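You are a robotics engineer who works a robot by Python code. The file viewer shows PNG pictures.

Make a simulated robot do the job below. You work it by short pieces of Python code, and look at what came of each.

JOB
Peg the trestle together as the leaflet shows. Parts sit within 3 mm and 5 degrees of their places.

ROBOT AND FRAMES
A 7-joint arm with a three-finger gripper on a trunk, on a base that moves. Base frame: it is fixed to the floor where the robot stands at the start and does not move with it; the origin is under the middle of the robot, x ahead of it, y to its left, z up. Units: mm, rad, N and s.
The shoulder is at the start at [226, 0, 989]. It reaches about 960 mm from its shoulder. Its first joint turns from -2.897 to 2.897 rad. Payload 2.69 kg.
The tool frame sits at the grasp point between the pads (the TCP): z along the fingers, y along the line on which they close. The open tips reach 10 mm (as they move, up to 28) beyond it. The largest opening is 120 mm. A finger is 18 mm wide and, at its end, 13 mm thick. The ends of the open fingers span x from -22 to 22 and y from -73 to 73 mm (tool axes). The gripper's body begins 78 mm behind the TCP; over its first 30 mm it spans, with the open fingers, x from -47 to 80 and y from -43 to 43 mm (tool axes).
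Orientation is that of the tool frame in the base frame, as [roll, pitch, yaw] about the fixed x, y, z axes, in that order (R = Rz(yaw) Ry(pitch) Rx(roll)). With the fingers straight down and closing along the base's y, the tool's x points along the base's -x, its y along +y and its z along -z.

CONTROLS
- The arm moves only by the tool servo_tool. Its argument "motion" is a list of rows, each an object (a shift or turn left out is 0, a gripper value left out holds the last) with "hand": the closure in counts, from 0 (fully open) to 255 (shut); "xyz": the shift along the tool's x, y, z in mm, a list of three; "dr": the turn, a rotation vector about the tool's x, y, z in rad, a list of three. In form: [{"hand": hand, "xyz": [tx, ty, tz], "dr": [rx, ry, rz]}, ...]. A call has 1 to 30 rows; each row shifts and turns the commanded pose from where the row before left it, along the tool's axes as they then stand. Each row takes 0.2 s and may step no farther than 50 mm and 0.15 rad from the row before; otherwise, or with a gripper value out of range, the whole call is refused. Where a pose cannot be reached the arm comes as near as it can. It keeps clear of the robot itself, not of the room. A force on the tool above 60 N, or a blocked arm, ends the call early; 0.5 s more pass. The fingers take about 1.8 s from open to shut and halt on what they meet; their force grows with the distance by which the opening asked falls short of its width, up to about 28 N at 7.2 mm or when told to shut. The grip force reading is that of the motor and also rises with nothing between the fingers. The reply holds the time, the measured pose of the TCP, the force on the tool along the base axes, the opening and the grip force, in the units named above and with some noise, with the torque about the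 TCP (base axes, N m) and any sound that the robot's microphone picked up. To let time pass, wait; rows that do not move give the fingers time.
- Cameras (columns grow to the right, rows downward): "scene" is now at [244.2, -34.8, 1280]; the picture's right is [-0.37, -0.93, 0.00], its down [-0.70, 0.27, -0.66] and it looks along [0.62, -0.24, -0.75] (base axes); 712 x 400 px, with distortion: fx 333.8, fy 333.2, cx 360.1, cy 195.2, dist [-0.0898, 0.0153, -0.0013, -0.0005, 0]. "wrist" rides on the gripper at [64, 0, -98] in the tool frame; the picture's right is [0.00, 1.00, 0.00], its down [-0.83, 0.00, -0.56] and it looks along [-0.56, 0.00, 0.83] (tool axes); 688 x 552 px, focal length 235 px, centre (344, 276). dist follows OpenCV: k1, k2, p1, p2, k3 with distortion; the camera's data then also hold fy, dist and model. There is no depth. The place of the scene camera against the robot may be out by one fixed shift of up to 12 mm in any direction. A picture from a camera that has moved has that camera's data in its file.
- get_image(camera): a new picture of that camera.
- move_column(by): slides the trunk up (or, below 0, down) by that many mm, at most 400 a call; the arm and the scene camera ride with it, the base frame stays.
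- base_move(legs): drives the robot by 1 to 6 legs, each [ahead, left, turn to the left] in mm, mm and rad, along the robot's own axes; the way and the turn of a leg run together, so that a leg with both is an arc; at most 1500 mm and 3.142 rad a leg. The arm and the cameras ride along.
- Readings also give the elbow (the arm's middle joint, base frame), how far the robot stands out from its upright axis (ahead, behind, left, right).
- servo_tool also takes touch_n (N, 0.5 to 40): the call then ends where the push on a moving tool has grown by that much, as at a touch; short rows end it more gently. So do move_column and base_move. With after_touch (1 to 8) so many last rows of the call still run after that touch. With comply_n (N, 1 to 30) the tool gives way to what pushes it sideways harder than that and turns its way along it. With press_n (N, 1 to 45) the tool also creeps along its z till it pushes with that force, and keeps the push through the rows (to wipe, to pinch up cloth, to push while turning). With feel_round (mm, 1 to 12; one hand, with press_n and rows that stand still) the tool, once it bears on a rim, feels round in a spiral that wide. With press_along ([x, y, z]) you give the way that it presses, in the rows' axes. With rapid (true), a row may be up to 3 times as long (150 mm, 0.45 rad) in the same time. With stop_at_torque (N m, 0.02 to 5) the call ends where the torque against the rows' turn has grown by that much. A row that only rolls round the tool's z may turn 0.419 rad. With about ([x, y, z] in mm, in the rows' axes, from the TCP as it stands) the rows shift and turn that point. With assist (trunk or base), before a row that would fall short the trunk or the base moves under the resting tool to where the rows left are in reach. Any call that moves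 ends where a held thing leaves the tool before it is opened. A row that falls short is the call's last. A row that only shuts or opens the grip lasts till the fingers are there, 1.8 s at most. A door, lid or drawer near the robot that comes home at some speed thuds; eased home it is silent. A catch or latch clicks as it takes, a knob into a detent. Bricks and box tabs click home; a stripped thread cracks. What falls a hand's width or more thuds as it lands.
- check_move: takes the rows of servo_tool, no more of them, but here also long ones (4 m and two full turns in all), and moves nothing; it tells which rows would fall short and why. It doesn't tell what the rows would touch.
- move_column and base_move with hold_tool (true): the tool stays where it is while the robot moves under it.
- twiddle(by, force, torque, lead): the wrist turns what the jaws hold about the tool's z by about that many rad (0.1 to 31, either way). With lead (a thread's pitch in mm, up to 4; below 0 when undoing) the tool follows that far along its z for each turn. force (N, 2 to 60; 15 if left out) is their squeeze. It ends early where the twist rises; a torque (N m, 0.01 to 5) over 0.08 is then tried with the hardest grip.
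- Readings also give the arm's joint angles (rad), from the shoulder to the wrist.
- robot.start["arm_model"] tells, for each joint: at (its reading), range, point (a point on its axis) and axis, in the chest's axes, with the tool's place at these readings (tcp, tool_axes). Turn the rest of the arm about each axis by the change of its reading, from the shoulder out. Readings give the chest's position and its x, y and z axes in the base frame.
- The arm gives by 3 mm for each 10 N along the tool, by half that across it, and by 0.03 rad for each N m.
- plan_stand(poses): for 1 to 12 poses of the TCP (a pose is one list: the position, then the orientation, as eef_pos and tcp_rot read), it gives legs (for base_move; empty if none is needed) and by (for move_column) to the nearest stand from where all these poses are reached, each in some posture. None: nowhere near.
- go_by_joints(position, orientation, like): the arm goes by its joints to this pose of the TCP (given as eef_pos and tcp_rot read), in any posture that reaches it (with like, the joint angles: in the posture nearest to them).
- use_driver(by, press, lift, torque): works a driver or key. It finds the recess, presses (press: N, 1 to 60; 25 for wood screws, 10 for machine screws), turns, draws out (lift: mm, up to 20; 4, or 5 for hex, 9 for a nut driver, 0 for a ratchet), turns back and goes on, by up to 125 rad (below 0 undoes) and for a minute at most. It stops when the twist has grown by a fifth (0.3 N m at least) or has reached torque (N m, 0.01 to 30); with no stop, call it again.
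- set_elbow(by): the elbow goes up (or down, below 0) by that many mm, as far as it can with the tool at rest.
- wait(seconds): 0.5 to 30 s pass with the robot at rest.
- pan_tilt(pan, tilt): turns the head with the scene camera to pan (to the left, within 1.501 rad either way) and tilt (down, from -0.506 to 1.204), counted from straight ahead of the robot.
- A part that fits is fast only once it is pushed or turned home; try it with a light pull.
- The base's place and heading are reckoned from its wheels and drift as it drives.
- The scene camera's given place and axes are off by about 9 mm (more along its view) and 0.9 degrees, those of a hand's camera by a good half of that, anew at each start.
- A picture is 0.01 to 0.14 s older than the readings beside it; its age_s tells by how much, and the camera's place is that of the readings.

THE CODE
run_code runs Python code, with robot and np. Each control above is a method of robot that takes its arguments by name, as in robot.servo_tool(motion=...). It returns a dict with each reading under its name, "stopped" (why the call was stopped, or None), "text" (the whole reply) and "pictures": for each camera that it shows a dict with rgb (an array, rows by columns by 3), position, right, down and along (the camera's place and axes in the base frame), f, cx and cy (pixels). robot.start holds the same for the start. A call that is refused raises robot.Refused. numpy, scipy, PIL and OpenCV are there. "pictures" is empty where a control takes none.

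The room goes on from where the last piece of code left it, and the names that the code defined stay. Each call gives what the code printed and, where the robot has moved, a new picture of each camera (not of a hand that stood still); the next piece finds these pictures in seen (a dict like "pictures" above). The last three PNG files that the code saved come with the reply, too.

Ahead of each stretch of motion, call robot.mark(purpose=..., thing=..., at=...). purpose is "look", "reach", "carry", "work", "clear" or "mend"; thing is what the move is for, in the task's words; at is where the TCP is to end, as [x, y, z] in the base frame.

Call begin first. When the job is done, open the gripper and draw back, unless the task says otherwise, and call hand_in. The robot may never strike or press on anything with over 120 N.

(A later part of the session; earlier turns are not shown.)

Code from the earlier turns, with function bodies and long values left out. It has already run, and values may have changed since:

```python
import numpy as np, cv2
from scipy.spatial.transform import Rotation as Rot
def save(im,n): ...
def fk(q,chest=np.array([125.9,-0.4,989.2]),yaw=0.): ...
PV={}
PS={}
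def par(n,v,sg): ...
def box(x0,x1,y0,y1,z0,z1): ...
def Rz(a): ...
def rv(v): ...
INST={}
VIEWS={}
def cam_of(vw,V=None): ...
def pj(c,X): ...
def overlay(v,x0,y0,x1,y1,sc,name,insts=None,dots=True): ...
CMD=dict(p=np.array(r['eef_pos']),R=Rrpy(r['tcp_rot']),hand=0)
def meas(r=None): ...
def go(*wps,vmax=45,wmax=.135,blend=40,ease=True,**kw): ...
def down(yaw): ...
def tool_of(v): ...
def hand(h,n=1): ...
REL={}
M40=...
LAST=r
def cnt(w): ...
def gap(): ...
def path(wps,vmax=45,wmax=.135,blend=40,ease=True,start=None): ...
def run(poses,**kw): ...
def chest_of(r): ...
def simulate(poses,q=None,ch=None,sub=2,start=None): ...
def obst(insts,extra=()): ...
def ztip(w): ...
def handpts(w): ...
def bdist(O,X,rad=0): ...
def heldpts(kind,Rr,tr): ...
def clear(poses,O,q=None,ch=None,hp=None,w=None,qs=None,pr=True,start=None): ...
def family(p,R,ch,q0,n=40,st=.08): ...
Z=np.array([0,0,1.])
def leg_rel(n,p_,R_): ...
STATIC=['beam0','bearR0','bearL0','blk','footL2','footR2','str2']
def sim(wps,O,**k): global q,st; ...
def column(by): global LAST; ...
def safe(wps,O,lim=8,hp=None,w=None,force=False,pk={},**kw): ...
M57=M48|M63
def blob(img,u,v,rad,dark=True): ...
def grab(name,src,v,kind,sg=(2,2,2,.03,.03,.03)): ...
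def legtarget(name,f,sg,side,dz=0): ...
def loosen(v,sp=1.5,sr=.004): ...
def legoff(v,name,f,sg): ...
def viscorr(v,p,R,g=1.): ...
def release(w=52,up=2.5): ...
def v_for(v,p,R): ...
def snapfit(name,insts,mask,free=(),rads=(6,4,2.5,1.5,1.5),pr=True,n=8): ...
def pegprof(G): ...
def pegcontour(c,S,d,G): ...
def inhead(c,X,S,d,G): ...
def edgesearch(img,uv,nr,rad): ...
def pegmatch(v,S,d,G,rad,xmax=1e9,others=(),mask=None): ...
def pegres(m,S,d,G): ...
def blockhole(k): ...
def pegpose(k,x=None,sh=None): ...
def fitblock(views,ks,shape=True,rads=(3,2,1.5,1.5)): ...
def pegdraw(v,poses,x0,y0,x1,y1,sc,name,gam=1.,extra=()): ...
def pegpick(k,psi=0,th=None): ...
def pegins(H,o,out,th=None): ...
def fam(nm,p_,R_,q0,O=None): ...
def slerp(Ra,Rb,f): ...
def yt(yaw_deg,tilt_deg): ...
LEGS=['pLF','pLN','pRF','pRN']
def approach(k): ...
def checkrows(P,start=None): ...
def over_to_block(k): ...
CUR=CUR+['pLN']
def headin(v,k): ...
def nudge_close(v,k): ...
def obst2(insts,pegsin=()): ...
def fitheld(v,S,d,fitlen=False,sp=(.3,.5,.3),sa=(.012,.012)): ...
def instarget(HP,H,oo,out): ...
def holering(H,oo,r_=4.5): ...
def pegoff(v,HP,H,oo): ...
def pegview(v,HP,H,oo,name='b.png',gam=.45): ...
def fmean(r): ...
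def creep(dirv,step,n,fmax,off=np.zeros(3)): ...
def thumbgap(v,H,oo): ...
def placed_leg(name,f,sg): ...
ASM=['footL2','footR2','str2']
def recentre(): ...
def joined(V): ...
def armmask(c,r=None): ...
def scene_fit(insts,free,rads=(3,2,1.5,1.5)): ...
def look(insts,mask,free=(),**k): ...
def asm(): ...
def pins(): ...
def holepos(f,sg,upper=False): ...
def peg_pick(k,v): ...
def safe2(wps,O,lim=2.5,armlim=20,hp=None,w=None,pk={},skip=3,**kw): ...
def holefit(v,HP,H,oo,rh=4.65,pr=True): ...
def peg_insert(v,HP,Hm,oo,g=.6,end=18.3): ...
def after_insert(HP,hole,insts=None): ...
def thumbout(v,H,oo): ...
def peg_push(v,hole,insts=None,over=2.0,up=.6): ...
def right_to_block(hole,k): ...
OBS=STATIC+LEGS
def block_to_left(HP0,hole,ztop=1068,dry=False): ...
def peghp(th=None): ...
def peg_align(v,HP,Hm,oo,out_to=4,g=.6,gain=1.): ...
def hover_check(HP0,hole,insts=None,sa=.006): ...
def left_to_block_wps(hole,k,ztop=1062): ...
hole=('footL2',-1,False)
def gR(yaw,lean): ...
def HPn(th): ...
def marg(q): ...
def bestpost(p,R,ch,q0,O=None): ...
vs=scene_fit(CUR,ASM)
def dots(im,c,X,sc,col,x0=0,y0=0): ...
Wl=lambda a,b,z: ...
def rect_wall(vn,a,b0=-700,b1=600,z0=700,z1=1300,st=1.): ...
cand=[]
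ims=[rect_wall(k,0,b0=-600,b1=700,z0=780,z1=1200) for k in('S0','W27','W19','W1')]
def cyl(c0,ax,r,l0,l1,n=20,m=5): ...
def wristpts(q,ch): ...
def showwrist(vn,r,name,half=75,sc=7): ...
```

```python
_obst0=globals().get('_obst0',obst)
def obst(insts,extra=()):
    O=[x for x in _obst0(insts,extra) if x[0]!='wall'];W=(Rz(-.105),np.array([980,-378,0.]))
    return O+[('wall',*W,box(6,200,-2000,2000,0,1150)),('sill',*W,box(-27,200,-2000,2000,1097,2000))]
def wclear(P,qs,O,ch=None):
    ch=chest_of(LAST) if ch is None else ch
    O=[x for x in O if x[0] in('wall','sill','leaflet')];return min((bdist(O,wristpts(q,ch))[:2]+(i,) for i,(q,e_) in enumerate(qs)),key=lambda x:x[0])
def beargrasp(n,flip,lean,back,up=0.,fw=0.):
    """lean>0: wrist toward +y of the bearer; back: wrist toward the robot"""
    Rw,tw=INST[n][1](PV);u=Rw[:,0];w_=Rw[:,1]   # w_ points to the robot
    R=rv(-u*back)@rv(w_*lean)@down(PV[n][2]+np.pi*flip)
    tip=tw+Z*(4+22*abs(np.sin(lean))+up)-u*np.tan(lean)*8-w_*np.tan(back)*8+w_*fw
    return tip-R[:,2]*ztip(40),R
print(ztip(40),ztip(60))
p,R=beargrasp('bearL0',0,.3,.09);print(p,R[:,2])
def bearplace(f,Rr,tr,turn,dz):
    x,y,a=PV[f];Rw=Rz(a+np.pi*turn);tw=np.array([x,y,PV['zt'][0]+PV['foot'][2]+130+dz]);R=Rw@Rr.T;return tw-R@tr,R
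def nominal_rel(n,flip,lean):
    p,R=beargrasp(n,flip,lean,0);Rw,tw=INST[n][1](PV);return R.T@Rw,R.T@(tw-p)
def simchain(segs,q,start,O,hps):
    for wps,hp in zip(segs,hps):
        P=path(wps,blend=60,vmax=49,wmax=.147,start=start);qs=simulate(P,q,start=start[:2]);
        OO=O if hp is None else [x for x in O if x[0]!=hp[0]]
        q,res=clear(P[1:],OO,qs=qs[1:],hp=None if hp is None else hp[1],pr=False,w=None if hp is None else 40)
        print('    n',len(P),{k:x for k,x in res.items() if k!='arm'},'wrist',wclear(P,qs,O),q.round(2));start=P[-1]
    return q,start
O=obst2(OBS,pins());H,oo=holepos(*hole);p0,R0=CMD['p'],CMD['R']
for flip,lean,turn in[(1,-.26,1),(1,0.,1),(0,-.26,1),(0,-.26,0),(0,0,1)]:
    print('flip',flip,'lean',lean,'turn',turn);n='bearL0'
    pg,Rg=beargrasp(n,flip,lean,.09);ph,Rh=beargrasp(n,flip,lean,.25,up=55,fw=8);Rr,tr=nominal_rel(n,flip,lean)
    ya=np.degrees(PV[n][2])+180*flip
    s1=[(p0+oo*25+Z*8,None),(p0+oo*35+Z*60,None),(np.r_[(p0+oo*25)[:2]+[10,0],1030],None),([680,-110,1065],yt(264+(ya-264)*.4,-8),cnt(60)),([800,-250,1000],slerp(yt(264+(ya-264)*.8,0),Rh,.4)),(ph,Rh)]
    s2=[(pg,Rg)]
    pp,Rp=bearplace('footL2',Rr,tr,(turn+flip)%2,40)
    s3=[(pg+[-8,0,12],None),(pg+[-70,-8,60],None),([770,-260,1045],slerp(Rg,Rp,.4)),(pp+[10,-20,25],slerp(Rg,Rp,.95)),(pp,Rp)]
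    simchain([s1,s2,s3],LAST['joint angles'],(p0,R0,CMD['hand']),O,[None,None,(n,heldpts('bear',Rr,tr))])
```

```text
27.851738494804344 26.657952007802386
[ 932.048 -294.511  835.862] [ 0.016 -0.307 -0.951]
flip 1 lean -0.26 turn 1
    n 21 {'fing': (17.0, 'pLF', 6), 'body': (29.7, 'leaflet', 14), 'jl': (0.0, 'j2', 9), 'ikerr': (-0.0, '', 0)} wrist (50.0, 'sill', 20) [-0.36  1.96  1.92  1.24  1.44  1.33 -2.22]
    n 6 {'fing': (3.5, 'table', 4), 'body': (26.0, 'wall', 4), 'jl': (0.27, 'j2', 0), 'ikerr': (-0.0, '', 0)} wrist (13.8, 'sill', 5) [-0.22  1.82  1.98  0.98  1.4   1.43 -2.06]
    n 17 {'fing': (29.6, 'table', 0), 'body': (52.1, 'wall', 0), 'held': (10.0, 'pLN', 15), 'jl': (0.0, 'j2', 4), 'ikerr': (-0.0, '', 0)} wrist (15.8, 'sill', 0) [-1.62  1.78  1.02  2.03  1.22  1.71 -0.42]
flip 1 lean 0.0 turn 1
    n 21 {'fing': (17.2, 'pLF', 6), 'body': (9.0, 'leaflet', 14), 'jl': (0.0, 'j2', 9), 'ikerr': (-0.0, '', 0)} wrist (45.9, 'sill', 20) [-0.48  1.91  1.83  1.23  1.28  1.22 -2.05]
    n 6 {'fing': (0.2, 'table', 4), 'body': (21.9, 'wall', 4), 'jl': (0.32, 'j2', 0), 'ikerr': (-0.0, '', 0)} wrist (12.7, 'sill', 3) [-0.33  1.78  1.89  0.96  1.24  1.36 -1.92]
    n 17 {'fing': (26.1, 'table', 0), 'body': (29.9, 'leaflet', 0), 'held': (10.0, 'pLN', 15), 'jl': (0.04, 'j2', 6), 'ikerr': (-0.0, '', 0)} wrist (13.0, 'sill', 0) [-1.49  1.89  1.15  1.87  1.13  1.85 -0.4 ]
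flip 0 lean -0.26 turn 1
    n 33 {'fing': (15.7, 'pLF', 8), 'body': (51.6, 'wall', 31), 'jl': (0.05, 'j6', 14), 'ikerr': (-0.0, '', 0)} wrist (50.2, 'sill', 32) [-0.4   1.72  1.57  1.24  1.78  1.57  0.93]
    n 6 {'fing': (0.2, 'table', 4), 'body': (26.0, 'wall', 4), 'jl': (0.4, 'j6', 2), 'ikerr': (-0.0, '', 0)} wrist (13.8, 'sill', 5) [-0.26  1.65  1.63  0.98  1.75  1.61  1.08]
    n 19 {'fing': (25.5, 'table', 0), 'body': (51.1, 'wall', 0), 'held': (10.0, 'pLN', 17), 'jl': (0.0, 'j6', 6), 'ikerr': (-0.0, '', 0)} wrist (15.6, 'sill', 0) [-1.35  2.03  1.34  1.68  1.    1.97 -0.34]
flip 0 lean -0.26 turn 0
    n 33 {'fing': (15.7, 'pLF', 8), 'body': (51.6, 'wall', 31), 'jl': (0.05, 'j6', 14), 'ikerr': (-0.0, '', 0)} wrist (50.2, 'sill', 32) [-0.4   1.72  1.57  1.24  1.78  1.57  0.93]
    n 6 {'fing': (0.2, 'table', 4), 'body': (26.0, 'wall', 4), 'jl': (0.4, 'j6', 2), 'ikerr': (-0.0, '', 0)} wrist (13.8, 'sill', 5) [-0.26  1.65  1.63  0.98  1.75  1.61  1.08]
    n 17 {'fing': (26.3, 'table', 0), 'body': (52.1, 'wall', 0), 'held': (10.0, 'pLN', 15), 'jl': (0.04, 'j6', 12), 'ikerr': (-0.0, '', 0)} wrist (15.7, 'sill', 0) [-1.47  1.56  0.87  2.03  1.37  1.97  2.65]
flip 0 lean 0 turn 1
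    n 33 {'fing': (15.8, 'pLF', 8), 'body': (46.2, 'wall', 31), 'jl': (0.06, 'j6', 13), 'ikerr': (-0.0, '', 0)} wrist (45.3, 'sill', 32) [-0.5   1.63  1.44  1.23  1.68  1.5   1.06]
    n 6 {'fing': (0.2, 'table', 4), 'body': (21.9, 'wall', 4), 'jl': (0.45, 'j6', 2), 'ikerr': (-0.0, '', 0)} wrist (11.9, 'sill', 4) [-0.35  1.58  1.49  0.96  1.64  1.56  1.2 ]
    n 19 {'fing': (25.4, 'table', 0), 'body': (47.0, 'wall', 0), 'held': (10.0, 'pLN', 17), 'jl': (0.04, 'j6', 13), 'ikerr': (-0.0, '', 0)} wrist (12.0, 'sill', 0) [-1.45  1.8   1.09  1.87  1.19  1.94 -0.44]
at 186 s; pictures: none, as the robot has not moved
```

```python
def beargrasp(n,flip,lean,back,up=0.,fw=0.):
    """lean>0: wrist toward +y of the bearer; back: wrist toward the robot"""
    Rw,tw=INST[n][1](PV);u=Rw[:,0];w_=Rw[:,1]   # w_ points to the robot
    R=rv(-u*back)@rv(w_*lean)@down(PV[n][2]+np.pi*flip)
    tip=tw+Z*(3.5+22*abs(np.sin(lean))+33*np.sin(back)+up)-u*np.tan(lean)*7-w_*np.tan(back)*7+w_*fw
    return tip-R[:,2]*ztip(40),R
ch=chest_of(LAST);OW=[x for x in O if x[0] in('wall','sill','leaflet')]
for n,flip,leans,q0 in(('bearL0',1,(-.26,-.35,-.45),np.array([-0.22,1.82,1.98,0.98,1.4,1.43,-2.06])),('bearR0',1,(.26,.35,.45),np.array([0.,1.82,1.98,0.7,1.4,1.43,-2.06]))):
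    for lean in leans:
        for back in(.06,.09,.12,.15):
            p,R=beargrasp(n,flip,lean,back);F=family(p,R,ch,q0);d=[bdist(OW,wristpts(q,ch))[0] for q in F]
            F_,B_=handpts(60)
            print(n,lean,back,len(F),'wrist min/max',(min(d),max(d)) if d else None,'q4',F[0][3].round(2) if F else None,'body',bdist(OW,B_@R.T+p)[:2],'fing',bdist(OW,F_@R.T+p)[:2])
```

```text
bearL0 -0.26 0.06 40 wrist min/max (8.2, 14.9) q4 0.92 body (22.8, 'wall') fing (13.0, 'wall')
bearL0 -0.26 0.09 40 wrist min/max (12.5, 21.2) q4 0.98 body (26.1, 'wall') fing (14.3, 'wall')
bearL0 -0.26 0.12 40 wrist min/max (19.1, 27.9) q4 1.03 body (29.4, 'wall') fing (15.7, 'wall')
bearL0 -0.26 0.15 40 wrist min/max (24.7, 33.9) q4 1.08 body (32.7, 'wall') fing (16.4, 'wall')
bearL0 -0.35 0.06 38 wrist min/max (10.8, 17.2) q4 0.92 body (24.1, 'wall') fing (13.5, 'wall')
bearL0 -0.35 0.09 38 wrist min/max (16.1, 23.4) q4 0.97 body (27.4, 'wall') fing (14.9, 'wall')
bearL0 -0.35 0.12 38 wrist min/max (21.8, 29.4) q4 1.02 body (30.7, 'wall') fing (16.3, 'wall')
bearL0 -0.35 0.15 38 wrist min/max (27.4, 35.3) q4 1.07 body (34.1, 'wall') fing (16.7, 'wall')
bearL0 -0.45 0.06 36 wrist min/max (16.4, 21.4) q4 0.91 body (25.4, 'wall') fing (14.0, 'wall')
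bearL0 -0.45 0.09 36 wrist min/max (21.7, 26.9) q4 0.96 body (28.7, 'wall') fing (15.4, 'wall')
bearL0 -0.45 0.12 36 wrist min/max (26.4, 32.5) q4 1.01 body (32.1, 'wall') fing (16.7, 'wall')
bearL0 -0.45 0.15 36 wrist min/max (31.9, 37.9) q4 1.06 body (35.5, 'wall') fing (17.0, 'wall')
bearR0 0.26 0.06 47 wrist min/max (12.5, 16.3) q4 0.61 body (14.7, 'wall') fing (8.3, 'wall')
bearR0 0.26 0.09 48 wrist min/max (12.6, 19.4) q4 0.7 body (17.3, 'wall') fing (9.3, 'wall')
bearR0 0.26 0.12 48 wrist min/max (13.9, 22.1) q4 0.77 body (19.9, 'wall') fing (10.4, 'wall')
bearR0 0.26 0.15 48 wrist min/max (17.2, 26.0) q4 0.84 body (22.5, 'wall') fing (11.5, 'wall')
bearR0 0.35 0.06 49 wrist min/max (13.5, 20.4) q4 0.64 body (13.6, 'wall') fing (7.8, 'wall')
bearR0 0.35 0.09 50 wrist min/max (19.6, 26.9) q4 0.72 body (16.0, 'wall') fing (8.8, 'wall')
bearR0 0.35 0.12 50 wrist min/max (21.2, 30.1) q4 0.79 body (18.4, 'wall') fing (9.7, 'wall')
bearR0 0.35 0.15 50 wrist min/max (22.7, 33.1) q4 0.86 body (20.8, 'wall') fing (10.7, 'wall')
bearR0 0.45 0.06 52 wrist min/max (11.6, 18.2) q4 0.66 body (12.4, 'wall') fing (7.4, 'wall')
bearR0 0.45 0.09 52 wrist min/max (17.4, 24.8) q4 0.74 body (14.6, 'wall') fing (8.2, 'wall')
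bearR0 0.45 0.12 52 wrist min/max (23.3, 29.9) q4 0.81 body (16.7, 'wall') fing (9.0, 'wall')
bearR0 0.45 0.15 54 wrist min/max (29.4, 34.2) q4 0.87 body (18.9, 'wall') fing (9.9, 'wall')
at 186 s; pictures: none, as the robot has not moved
```

```python
n='bearL0';BG=(1,-.38,.08)
pg,Rg=beargrasp(n,*BG);ph,Rh=beargrasp(n,1,-.38,.22,up=48,fw=4);ya=np.degrees(PV[n][2])+180
O=obst2(OBS,pins());p0=CMD['p']
s1=[(p0+oo*25+Z*8,None),(p0+oo*35+Z*60,None),(np.r_[(p0+oo*25)[:2]+[5,0],1045],None),([670,-110,1075],yt(262,-5),cnt(57)),([800,-255,1000],slerp(yt(258,15),Rh,.4)),(ph,Rh)]
pk=dict(blend=60,vmax=49,wmax=.147,ease=1.5)
P=path(s1,**pk);qs=simulate(P,start=(CMD['p'],CMD['R']));print(wclear(P,qs,O));checkrows(P)
robot.mark(purpose='reach',thing='bearer',at=pg.round().tolist())
safe2(s1,O,armlim=8,pk=pk,skip=2)
```

```text
(40.8, 'sill', 21)
   check: every row is in reach
  n 20 {'fing': (22.8, 'wall', 19), 'body': (46.4, 'wall', 19), 'arm': (30.3, 'sill', 19), 'jl': (0.0, 'j2', 7), 'ikerr': (-0.0, '', 0)} maxdq 0.16 
     q [-0.282  1.919  1.912  1.172  1.552  1.454 -2.237] elbow [ 583. -147. 1146.]
t 190.4 pos [918.5, -305.5, 891.6] dpos [-4.3  0.5  0.6] drot(mrad) [3.2 4.  0.9] F [0.2, -0.1, -0.2] T [0.01, -0.01, 0.0] grip 57.4 0.1
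    q [-0.318, 1.827, 1.754, 1.189, 1.696, 1.559, -2.241] elbow [585.8, -135.6, 1117.2] chest z 1033.6
    >> ["joints allow a turn about the tool's z of: [5.236, -0.698]"]
at 190 s; pictures: scene, wrist
```

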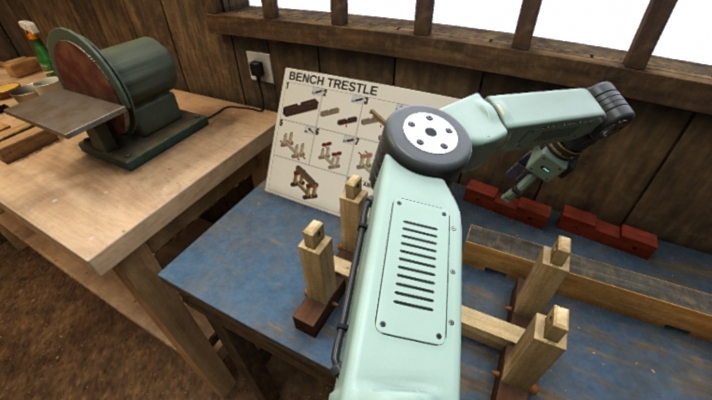

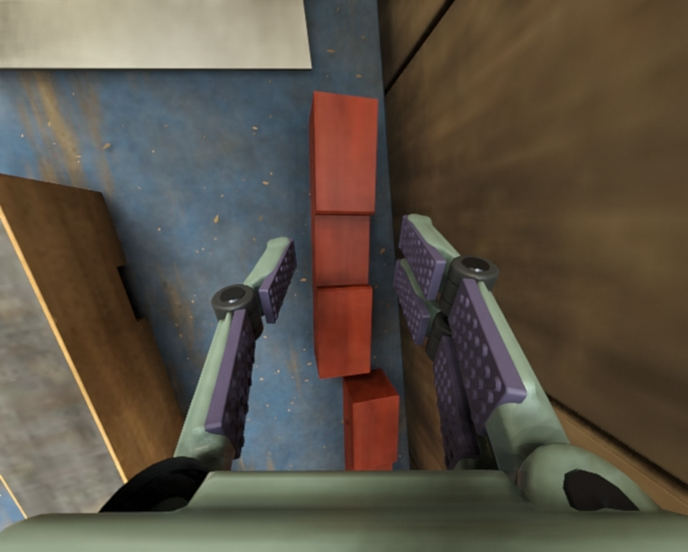

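```python
for k in('bearL0','bearR0','beam0'): PS[k][0][:]=PV[k];PS[k][1][:]=[1.5,1.5,.012]
old={k:PV[k].copy() for k in('bearL0','bearR0','beam0')}
v=look(['bearL0','bearR0','beam0'],M57,free=['bearL0','bearR0']);print({k:(PV[k]-old[k]).round(3) for k in old})
overlay(v,0,0,688,552,2,'a.png')
pg,Rg=beargrasp(n,*BG);pc,Rc=viscorr(v,pg,Rg,.7)
P=path([(pc,Rc)],vmax=22,ease=1.5);qs=simulate(P,start=(CMD['p'],CMD['R']));clear(P,O,qs=qs);print(wclear(P,qs,O),clear(P,[x for x in O if x[0] not in('wall','sill')],qs=qs,pr=False)[1])
```

```text
W125 inliers (np.int64(581), 587) tool [ 919.068 -304.962  890.597] -cmd [-3.71   1.028 -0.367] [5.575 5.224 3.511] -reading [ 0.568  0.538 -1.003]
{'bearL0': array([-0.096, -0.12 ,  0.002]), 'bearR0': array([-0.014,  0.182, -0.   ]), 'beam0': array([0., 0., 0.])}
arm error [-3.71   1.028 -0.367] [5.575 5.224 3.511]
  n 6 {'fing': (4.9, 'bearL0', 5), 'body': (24.5, 'wall', 5), 'arm': (3.9, 'sill', 4), 'jl': (0.36, 'j2', 0), 'ikerr': (-0.0, '', 0)} maxdq 0.08 
     q [-0.19   1.727  1.804  0.94   1.677  1.588 -2.09 ] elbow [ 601. -177. 1082.]
(14.1, 'sill', 5) {'fing': (4.9, 'bearL0', 5), 'body': (54.5, 'bearL0', 5), 'arm': (67.7, 'pRF', 5), 'jl': (0.36, 'j2', 0), 'ikerr': (-0.0, '', 0)}
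at 190 s; pictures: a.png
```

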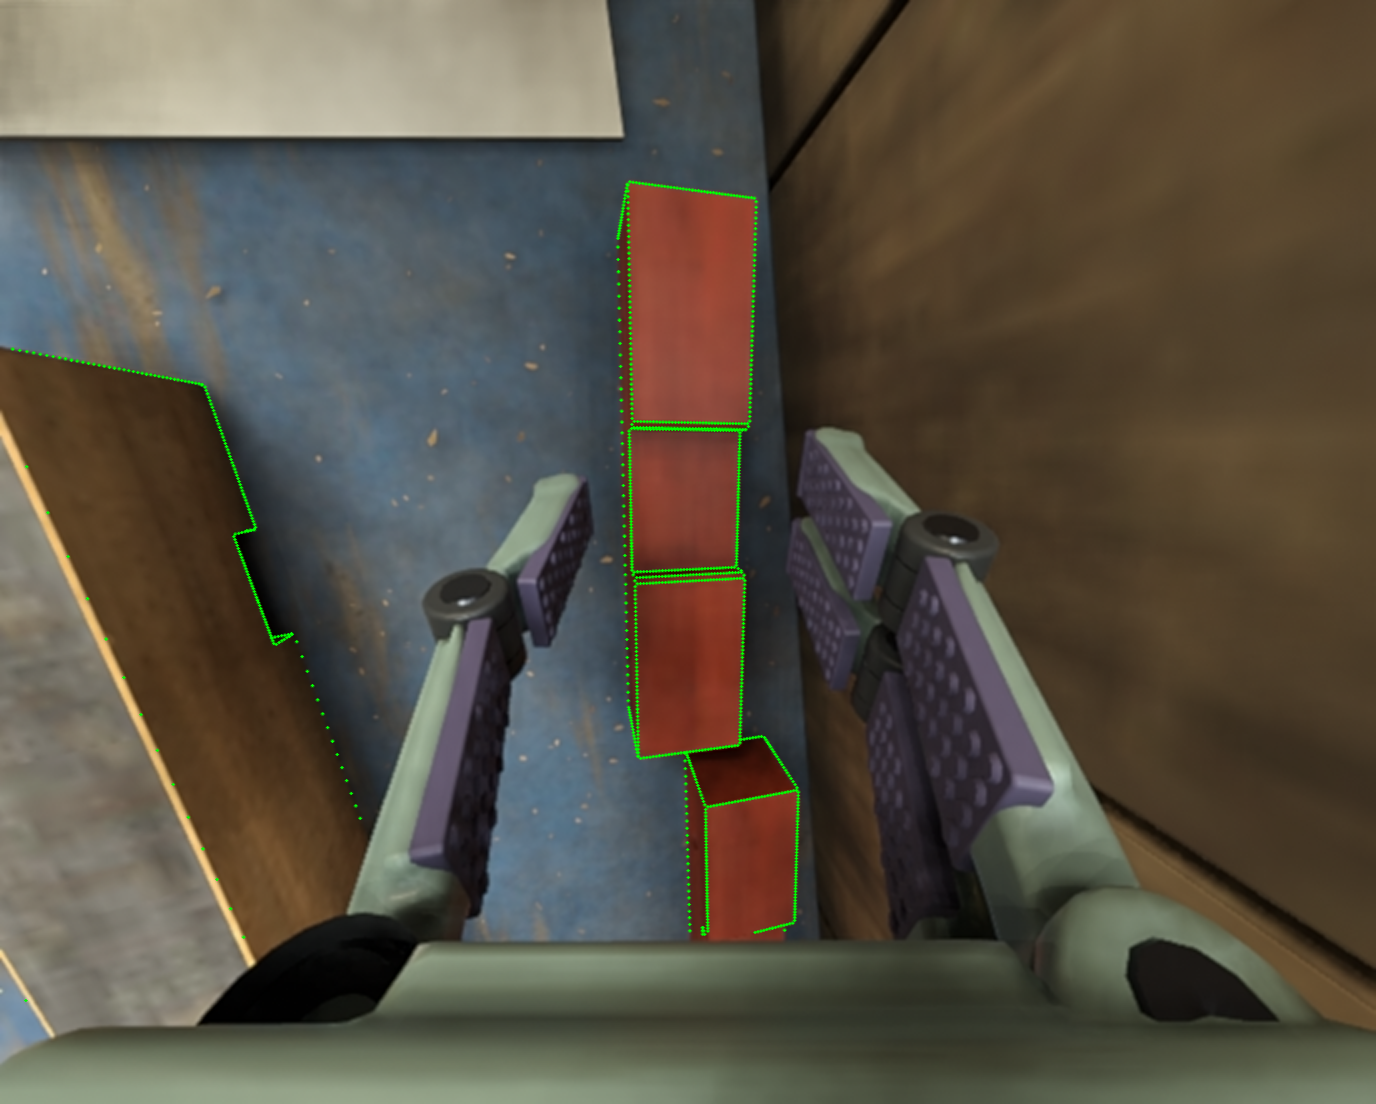

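```python
r=run(P)
v=look(['bearL0','bearR0','beam0'],M57);t,R=tool_of(v);print('off in tool',R.T@(pg-t),Rot.from_matrix(R.T@Rg).as_rotvec()*1000)
qs=[(np.array(LAST['joint angles']),0)];print(wclear(None,qs,O))
```

```text
t 191.9 pos [929.0, -307.9, 839.0] dpos [-2.7  0.4 -0.2] drot(mrad) [ 6.7 -4.   5.3] F [-0.2, -0.3, -0.3] T [0.0, 0.04, 0.0] grip 57.4 0.1
    q [-0.202, 1.73, 1.806, 0.967, 1.679, 1.59, -2.112] elbow [604.3, -177.2, 1081.0] chest z 1033.6
    >> ["joints allow a turn about the tool's z of: [5.061, -0.873]"]
W126 inliers (np.int64(519), 555) tool [ 929.049 -306.71   838.027] -cmd [-2.642  1.625 -1.17 ] [ 8.65  -2.653  4.837] -reading [ 0.049  1.19  -0.973]
off in tool [-0.473  0.324 -1.152] [ 4.014 -6.233  3.613]
(17.7, 'sill', 0)
at 192 s; pictures: scene, wrist
```

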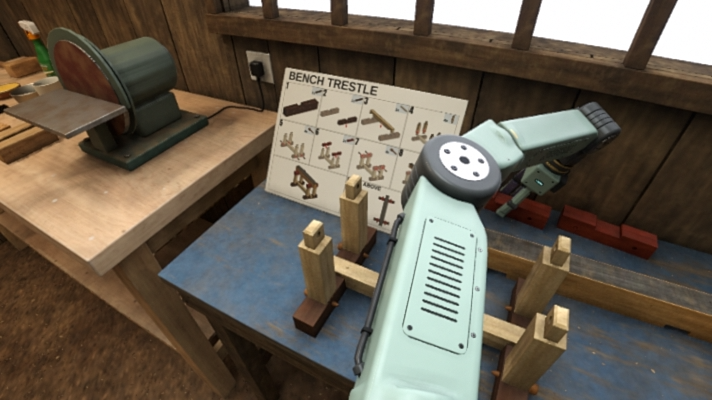

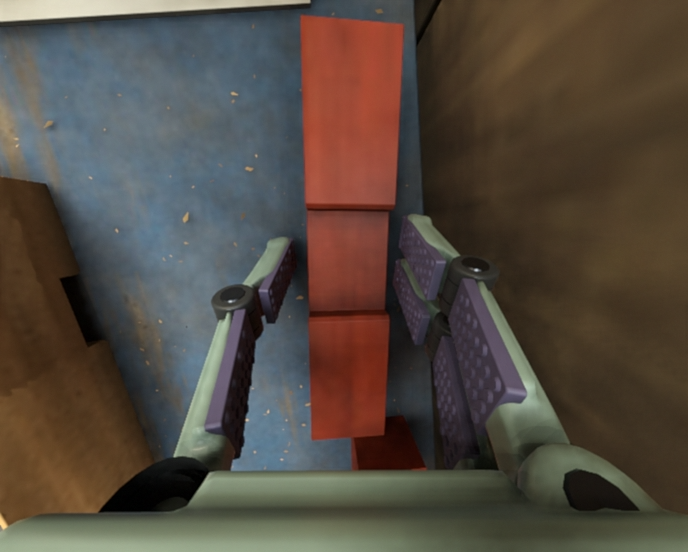

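```python
hand(255)
v=look(['beam0','bearR0'],M40);print(LAST['grip_width'],LAST['contact_force'])
Rr,tr=grab('bearLh','bearL0',v,'bear',sg=(2,2,2,.08,.03,.03))
t,R=tool_of(v);print('world',Rot.from_matrix(Rz(-PV[n][2])@R@Rr).as_rotvec()*1000,t+R@tr-INST[n][1](PV)[1],'nominal',nominal_rel(n,1,-.38))
overlay(v,200,0,500,480,2,'a.png')
```

```text
t 193.1 pos [929.0, -308.9, 839.9] dpos [-2.7 -0.6  0.7] drot(mrad) [2.3 4.5 4.2] F [-0.2, 0.0, -0.1] T [0.08, 0.02, 0.06] grip 40.0 27.7
    q [-0.195, 1.73, 1.805, 0.951, 1.674, 1.595, -2.098] elbow [601.7, -176.8, 1081.4] chest z 1033.6
    >> ['mean force: [0.05, -0.09, 0.16]', "joints allow a turn about the tool's z of: [5.061, -0.873]"]
W127 inliers (np.int64(130), 135) tool [ 929.056 -306.841  838.953] -cmd [-2.635  1.493 -0.244] [4.722 5.172 5.39 ] -reading [ 0.056  2.059 -0.947]
40.0 [-0.2, 0.0, -0.1]
bearLh in hand [-7.501 -0.023 39.196] 
 [[ 0.928  0.002  0.372]
 [-0.009 -1.     0.027]
 [ 0.372 -0.028 -0.928]]
world [-51.806   0.887  11.734] [1.448 0.498 1.038] nominal (array([[ 0.929, -0.   ,  0.371],
       [-0.   , -1.   , -0.   ],
       [ 0.371,  0.   , -0.929]]), array([-6.921,  0.   , 37.643]))
at 193 s; pictures: scene, wrist, a.png
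```

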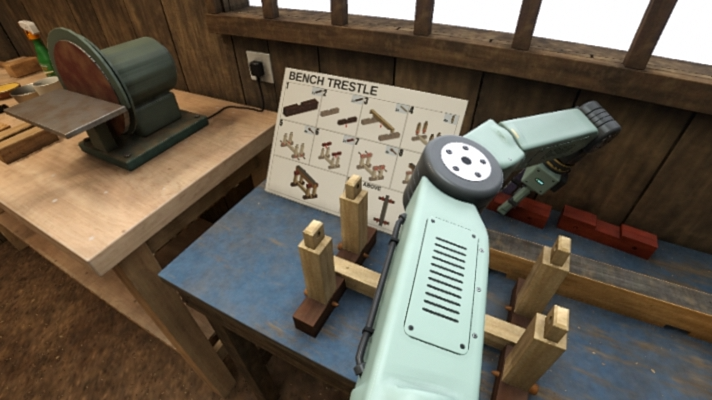

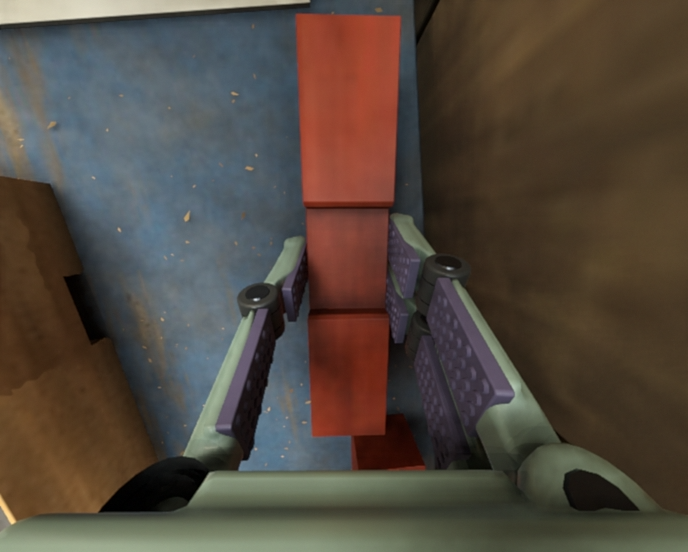

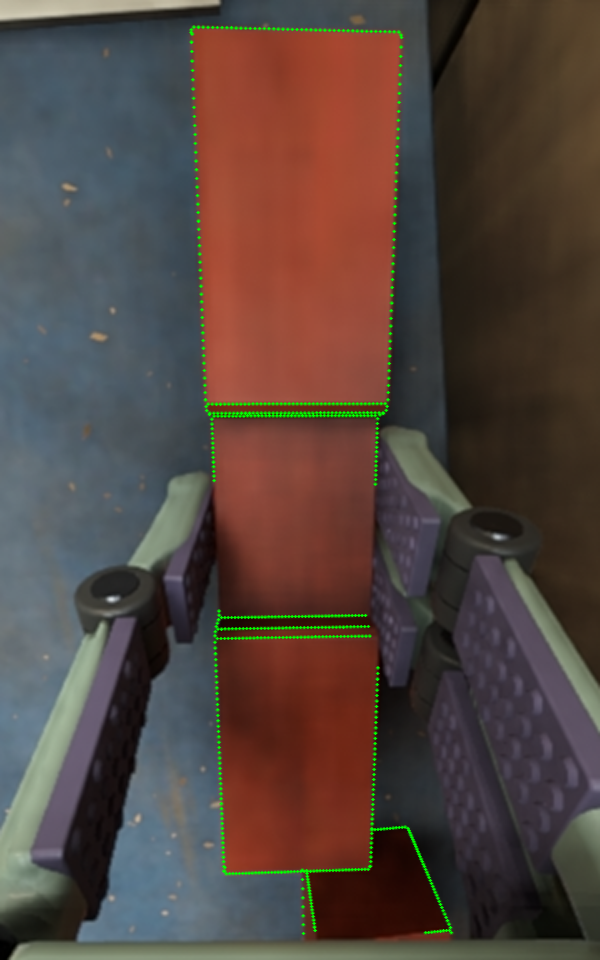

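```python
STATIC.remove('bearL0');OBS=STATIC+LEGS;CUR.remove('bearL0')
O=obst2(OBS,pins());p_,R_=CMD['p'],CMD['R'];u=INST[n][1](PV)[0][:,0];w_=INST[n][1](PV)[0][:,1]
Rr2=slerp(Rr,nominal_rel(n,1,-.38)[0],.5)
pp,Rp=bearplace('footL2',Rr2,tr,0,41)
if Rp[0,0]<0: pp,Rp=bearplace('footL2',Rr2,tr,1,41)
print(pp,Rp)
s3=[(p_+w_*8+Z*12,rv(-u*.05)@R_),(p_+w_*70+Z*60-u*8,rv(-u*.06)@R_),([775,-270,1050],slerp(R_,Rp,.35)),(pp+[15,-45,28],slerp(R_,Rp,.92)),(pp+Z*10,Rp),(pp,Rp)]
pk=dict(blend=60,vmax=49,wmax=.147,ease=1.2);hp=heldpts('bear',Rr,tr)
P=path(s3,**pk);qs=simulate(P,start=(CMD['p'],CMD['R']));print(wclear(P,qs,O),len(P));clear(P[1:-4],O,hp=hp,w=40,qs=qs[1:-4]);clear(P[2:-4],O,hp=hp,w=40,qs=qs[2:-4]);clear(P[-4:],O,hp=hp,w=40,qs=qs[-4:]);checkrows(P)
print([bdist(O,hp@x[1].T+x[0])[:2] for x in P])
```

```text
[ 609.421  -14.376 1048.365] [[ 0.923 -0.116  0.368]
 [-0.103 -0.993 -0.055]
 [ 0.371  0.013 -0.928]]
(23.0, 'sill', 0) 18
  n 13 {'fing': (30.9, 'table', 0), 'body': (54.4, 'wall', 0), 'arm': (28.9, 'sill', 0), 'held': (20.6, 'leaflet', 4), 'jl': (0.1, 'j2', 5), 'ikerr': (-0.0, '', 0)} maxdq 0.23 
     q [-1.574  1.643  0.881  2.086  1.314  1.778 -0.506] elbow [ 270.  147. 1082.]
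  n 12 {'fing': (48.9, 'beam0', 1), 'body': (67.7, 'leaflet', 0), 'arm': (63.0, 'sill', 0), 'held': (20.6, 'leaflet', 3), 'jl': (0.1, 'j2', 4), 'ikerr': (-0.0, '', 0)} maxdq 0.23 
     q [-1.574  1.643  0.881  2.086  1.314  1.778 -0.506] elbow [ 270.  147. 1082.]
  n 4 {'fing': (34.7, 'pLN', 3), 'body': (105.2, 'pLN', 3), 'arm': (139.8, 'pLN', 3), 'held': (10.9, 'pLF', 3), 'jl': (0.22, 'j6', 0), 'ikerr': (-0.0, '', 0)} maxdq 0.01 
     q [-1.599  1.602  0.897  2.1    1.335  1.776 -0.45 ] elbow [ 262.  149. 1067.]
   check: every row is in reach
[(7.6, 'table'), (22.8, 'table'), (30.7, 'leaflet'), (32.9, 'leaflet'), (22.4, 'leaflet'), (20.6, 'leaflet'), (27.5, 'leaflet'), (33.1, 'leaflet'), (47.6, 'leaflet'), (70.9, 'leaflet'), (71.9, 'pLF'), (47.2, 'pLF'), (34.4, 'pLF'), (25.2, 'pLN'), (19.7, 'pLF'), (14.6, 'pLF'), (12.1, 'pLF'), (10.9, 'pLF')]
at 193 s; pictures: scene, wrist
```

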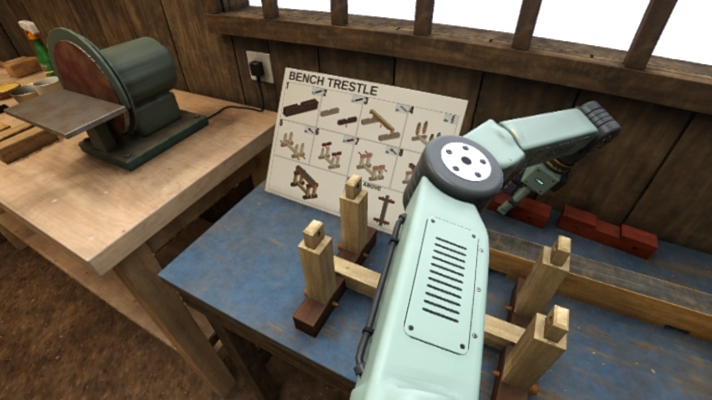

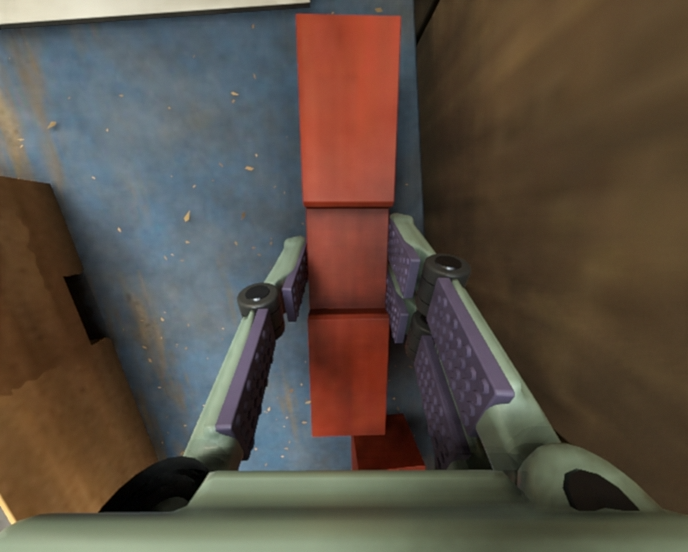

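```python
s3=[(p_+w_*8+Z*12,rv(-u*.05)@R_),(p_+w_*70+Z*60-u*15,rv(-u*.06)@R_),([772,-295,1050],slerp(R_,Rp,.35)),(pp+[15,-45,28],slerp(R_,Rp,.92)),(pp+Z*10,Rp),(pp,Rp)]
robot.mark(purpose='carry',thing='bearer',at=(pp-Z*41).round().tolist())
safe2(s3,O,hp=hp,w=40,pk=pk,skip=1)
def bear_hover(name,insts,mask=M40):
    PS[name][0][:]=PV[name];PS[name][1][:]=[1,1,1,.03,.02,.01]
    v=look(insts+[name],mask,free=ASM+[name],n=10);t,R=tool_of(v);Rr,tr=REL[name](PV);print('in hand',tr,Rr[:,1],Rr[:,0]);return v
v=bear_hover('bearLh',CUR);asm();overlay(v,0,0,688,552,2,'a.png')
```

```text
n 17 {'fing': (30.8, 'table', 0), 'body': (54.5, 'wall', 0), 'arm': (29.0, 'sill', 0), 'held': (10.9, 'pLF', 16), 'jl': (0.09, 'j2', 5), 'ikerr': (-0.0, '', 0)} maxdq 0.24 
     q [-1.59   1.591  0.89   2.1    1.342  1.79  -0.453] elbow [ 265.  149. 1063.]
t 197.0 pos [607.2, -15.0, 1047.9] dpos [-2.2 -0.6 -0.5] drot(mrad) [ 2.3 -2.7 -0. ] F [-0.7, 0.0, -1.3] T [-0.01, 0.02, 0.01] grip 40.0 27.2
    q [-1.66, 1.669, 0.937, 2.107, 1.288, 1.696, -0.428] elbow [240.9, 145.3, 1087.7] chest z 1033.7
    >> ["joints allow a turn about the tool's z of: [3.491, -2.269]"]
W128 inliers (np.int64(881), 985) tool [ 607.721  -13.651 1049.411] -cmd [-1.7    0.726  1.045] [ 4.951 -2.006 -0.875] -reading [0.521 1.349 1.511]
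in hand [-7.629  0.014 39.175] [ 0.002 -1.    -0.027] [ 0.928 -0.008  0.373]
frame: ('footL2', [616.907, -15.752, -0.112]) ('footR2', [582.762, -334.077, -0.107]) ('str2', [599.816, -174.882, 1.464])
at 197 s; pictures: scene, wrist, a.png
```

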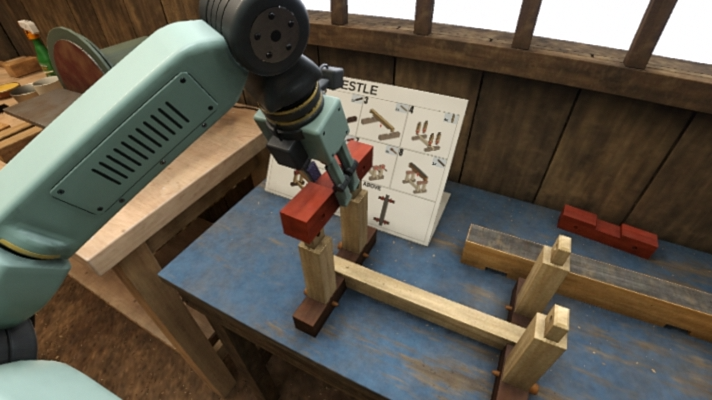

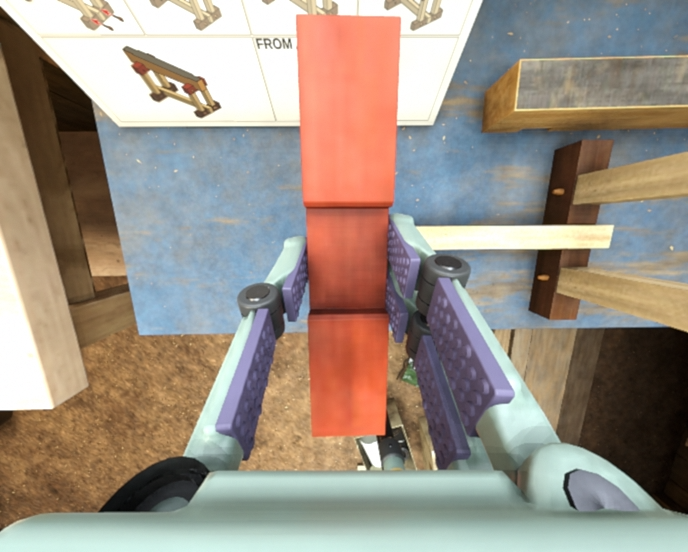

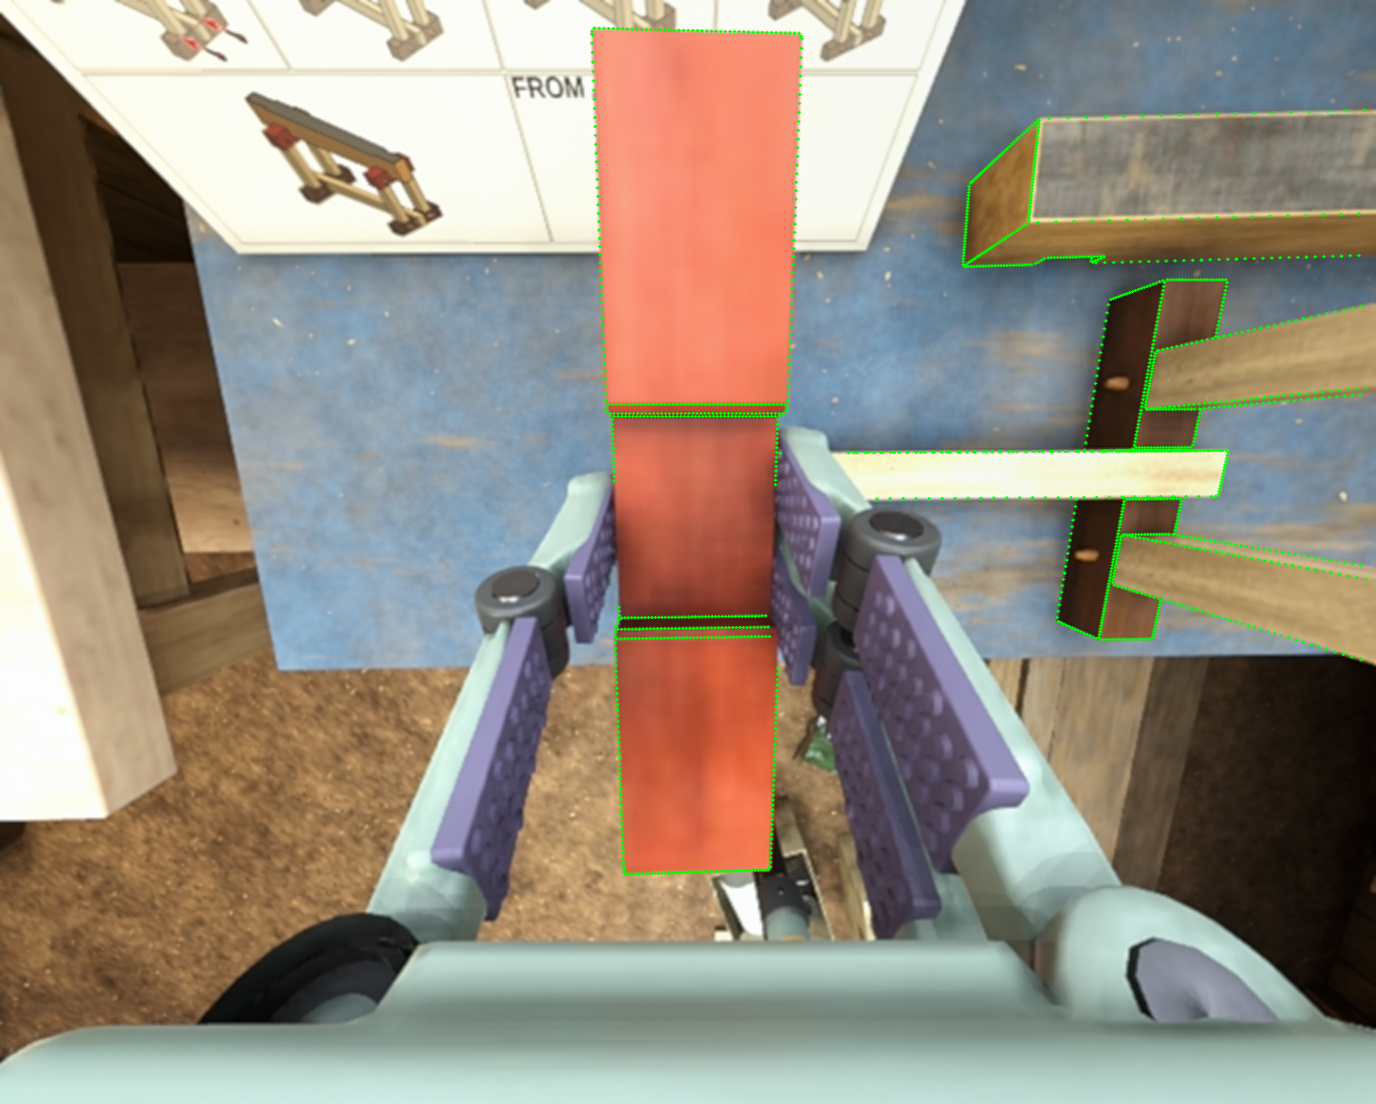

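```python
def free6(name,kind,Rw,tw,sg=(2,2,2,.01,.01,.01)):
    par(name,np.zeros(6),sg);R0=Rw.copy();t0=tw.copy()
    INST[name]=(kind,lambda V,vw=None:(rv(V[name][3:])@R0,t0+V[name][:3]))
def relbear(Rw,tw,f,tag=''):
    x,y,a=PV[f];F=Rz(a);o=np.array([x,y,PV['zt'][0]+PV['foot'][2]+130]);Rb=Rw if Rw[:,0]@F[:,0]>0 else Rw@Rz(np.pi)
    d=F.T@(tw-o);r=Rot.from_matrix(F.T@Rb).as_rotvec();print(tag,'along, across, up',d.round(2),'roll,pitch,yaw mrad',(r*1000).round(1));return d,r
t,R=tool_of(v);Rr,tr=REL['bearLh'](PV);Rw,tw=R@Rr,t+R@tr;relbear(Rw,tw,'footL2','wrist')
free6('bearW','bear',Rw,tw,(2,2,.7,.004,.004,.01))
vs=scene_fit(CUR+['bearW'],ASM+['bearW']);asm();relbear(*INST['bearW'][1](PV),'footL2','scene');print(PV['bearW'],PV['v_'+vs])
overlay(vs,260,125,400,345,6,'a.png')
```

```text
wrist along, across, up [-1.84  0.69 42.03] roll,pitch,yaw mrad [17.7  0.2  2.6]
frame: ('footL2', [617.113, -15.506, -0.112]) ('footR2', [583.338, -333.422, -0.107]) ('str2', [600.185, -174.474, 1.465])
scene along, across, up [-2.59  0.23 41.69] roll,pitch,yaw mrad [17.8 -0.5 10. ]
[-0.589 -0.125 -0.34   0.    -0.001  0.007] [ 0.072 -0.271 -0.334  0.    -0.     0.001]
at 197 s; pictures: a.png
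```

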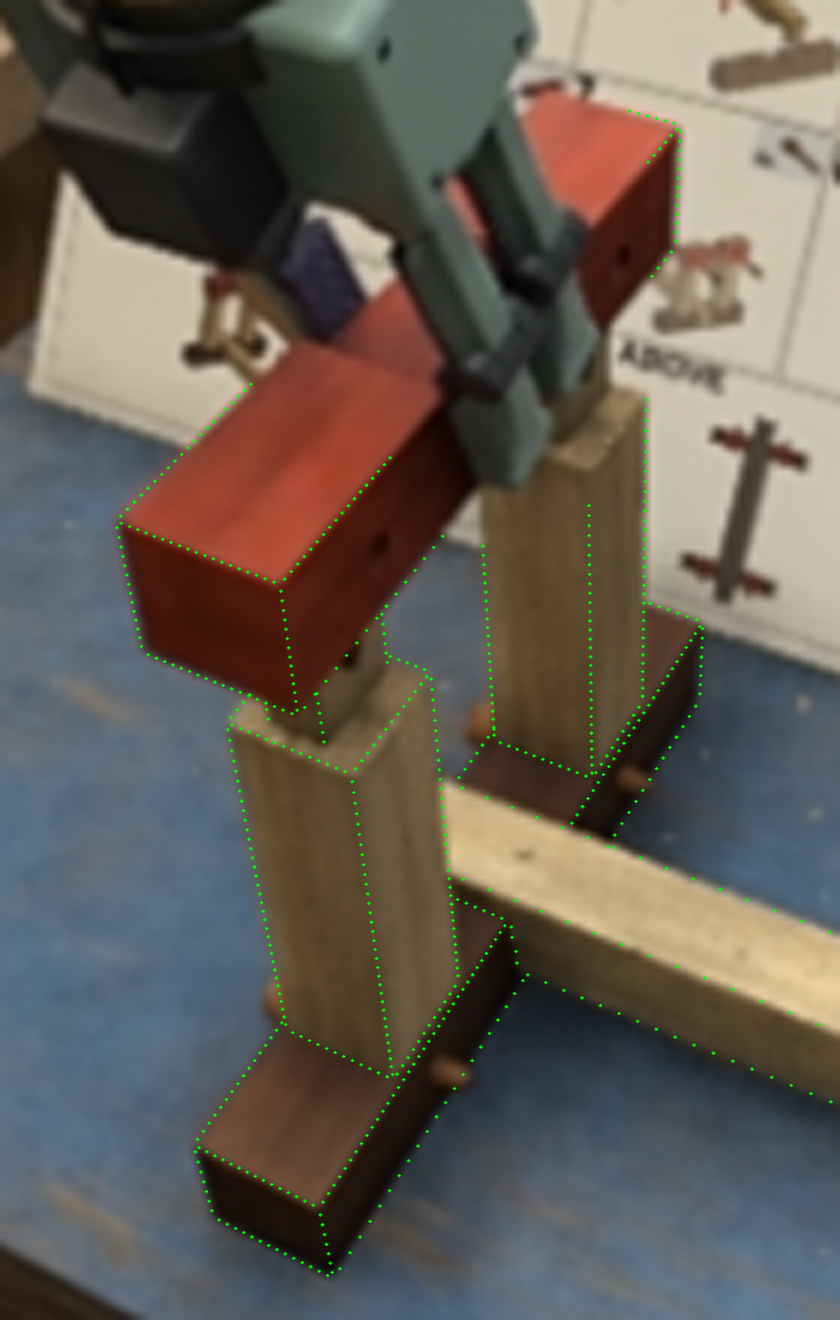

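```python
def part_corr(f,tw,d,r,dz,g=.85,gr=.85):
    """new commanded pose that takes the part's offset d (foot axes) and turn r out, and sets its height to dz"""
    F=Rz(PV[f][2]);dR=rv(-gr*(F@r));t=tool_of(v)[0];arm=tw-t
    return CMD['p']+(arm-dR@arm)-F@np.array([g*d[0],g*d[1],d[2]-dz]),dR@CMD['R']
def bear_meas(name,f,insts):
    global v,vs
    v=bear_hover(name,insts);t,R=tool_of(v);Rr,tr=REL[name](PV);Rw,tw=R@Rr,t+R@tr;d1,r1=relbear(Rw,tw,f,'wrist')
    free6('bearW','bear',Rw,tw,(2,2,.7,.004,.004,.01));vs=scene_fit(insts+['bearW'],ASM+['bearW']);d2,r2=relbear(*INST['bearW'][1](PV),f,'scene');asm()
    return tw,(d1+d2)/2,r1*.65+r2*.35
d=np.array([-2.2,.7,41.9]);r_=np.array([.0177,0,.005])
go(part_corr('footL2',tw,d,r_,35),vmax=3.5,ease=1.)
tw,d,r_=bear_meas('bearLh','footL2',CUR)
```

```text
t 198.1 pos [607.7, -15.9, 1041.9] dpos [-3.6 -1.3  0.4] drot(mrad) [ 8.1 -2.4  4.5] F [-0.4, -0.3, -1.5] T [0.0, 0.01, -0.02] grip 40.0 27.4
    q [-1.662, 1.656, 0.946, 2.115, 1.293, 1.689, -0.429] elbow [241.2, 145.3, 1086.9] chest z 1033.7
    >> ["joints allow a turn about the tool's z of: [3.491, -2.443]"]
W130 inliers (np.int64(886), 982) tool [ 608.356  -14.037 1042.849] -cmd [-2.929  0.523  1.394] [ 9.445 -1.962  2.931] -reading [0.656 1.863 0.949]
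in hand [-7.629  0.074 39.183] [ 0.002 -1.    -0.025] [ 0.928 -0.008  0.373]
wrist along, across, up [-1.36 -0.37 35.46] roll,pitch,yaw mrad [4.9 1.  2.2]
scene along, across, up [-2.18 -0.54 35.15] roll,pitch,yaw mrad [5.3 0.2 9.9]
frame: ('footL2', [617.189, -15.44, -0.112]) ('footR2', [583.341, -333.344, -0.108]) ('str2', [600.23, -174.398, 1.465])
at 198 s; pictures: scene, wrist
```

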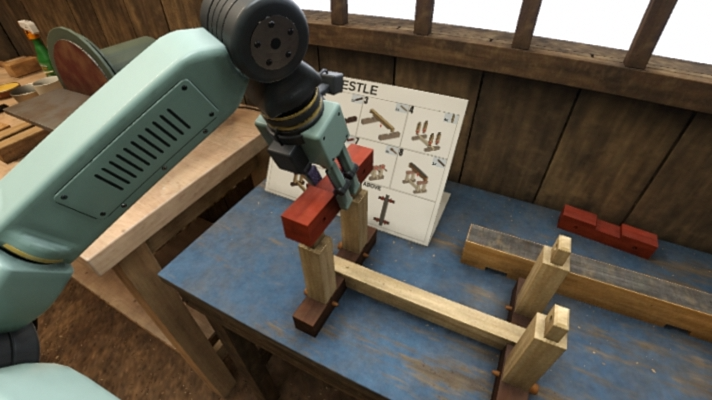

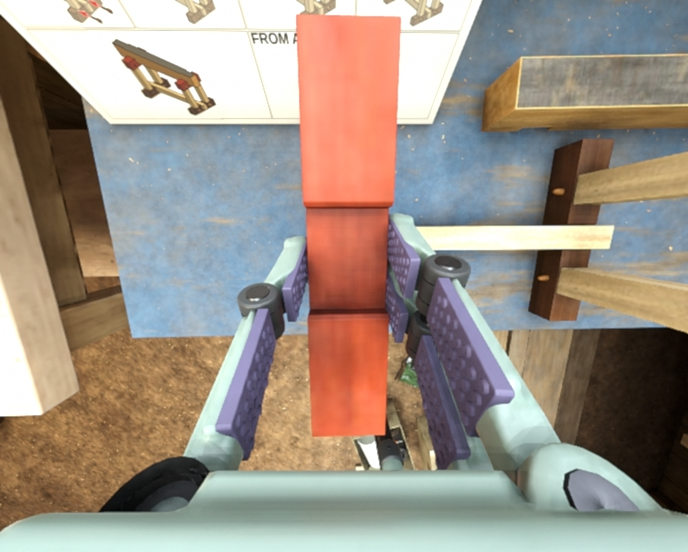

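```python
def bear_down(f,tw,d,r_,g=.9,to=3,tn=9):
    p1,R1=part_corr(f,tw,d,r_,d[2],g=g,gr=.8);zs=[d[2]-1,d[2]-2.5,d[2]-4.5,d[2]-7,d[2]-10.5];zs+=list(np.linspace(zs[-1],to,int(np.ceil((zs[-1]-to)/4.8))+1)[1:])
    return run([(p1+Z*(z-d[2]),R1) for z in zs],touch_n=tn)
robot.mark(purpose='carry',thing='bearer',at=(CMD['p']-Z*35).round().tolist())
r=bear_down('footL2',tw,d+[0,.3,0],r_);print(r['stopped'])
tw,d,r_=bear_meas('bearLh','footL2',CUR)
```

```text
t 200.5 pos [610.6, -15.8, 1010.9] dpos [-2.3 -1.4  1.8] drot(mrad) [1.6 2.9 1. ] F [-1.6, -0.8, -1.0] T [0.0, 0.03, 0.0] grip 40.0 27.6
    q [-1.672, 1.606, 1.007, 2.152, 1.34, 1.656, -0.421] elbow [239.0, 150.1, 1064.6] chest z 1033.7
    >> ["joints allow a turn about the tool's z of: [3.316, -2.618]"]
None
W132 inliers (np.int64(867), 969) tool [ 611.544  -13.542 1011.204] -cmd [-1.345  0.866  2.062] [ 2.503  3.891 -1.615] -reading [0.944 2.258 0.304]
in hand [-7.651  0.105 39.163] [ 0.002 -1.    -0.024] [ 0.928 -0.008  0.373]
wrist along, across, up [ 1.47 -0.14  3.81] roll,pitch,yaw mrad [-7.3  5.6 -6.1]
scene along, across, up [ 0.66 -0.39  3.6 ] roll,pitch,yaw mrad [-7.   4.4 -1.1]
frame: ('footL2', [617.472, -15.471, -0.112]) ('footR2', [583.313, -333.298, -0.107]) ('str2', [600.348, -174.386, 1.464])
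at 200 s; pictures: scene, wrist
```

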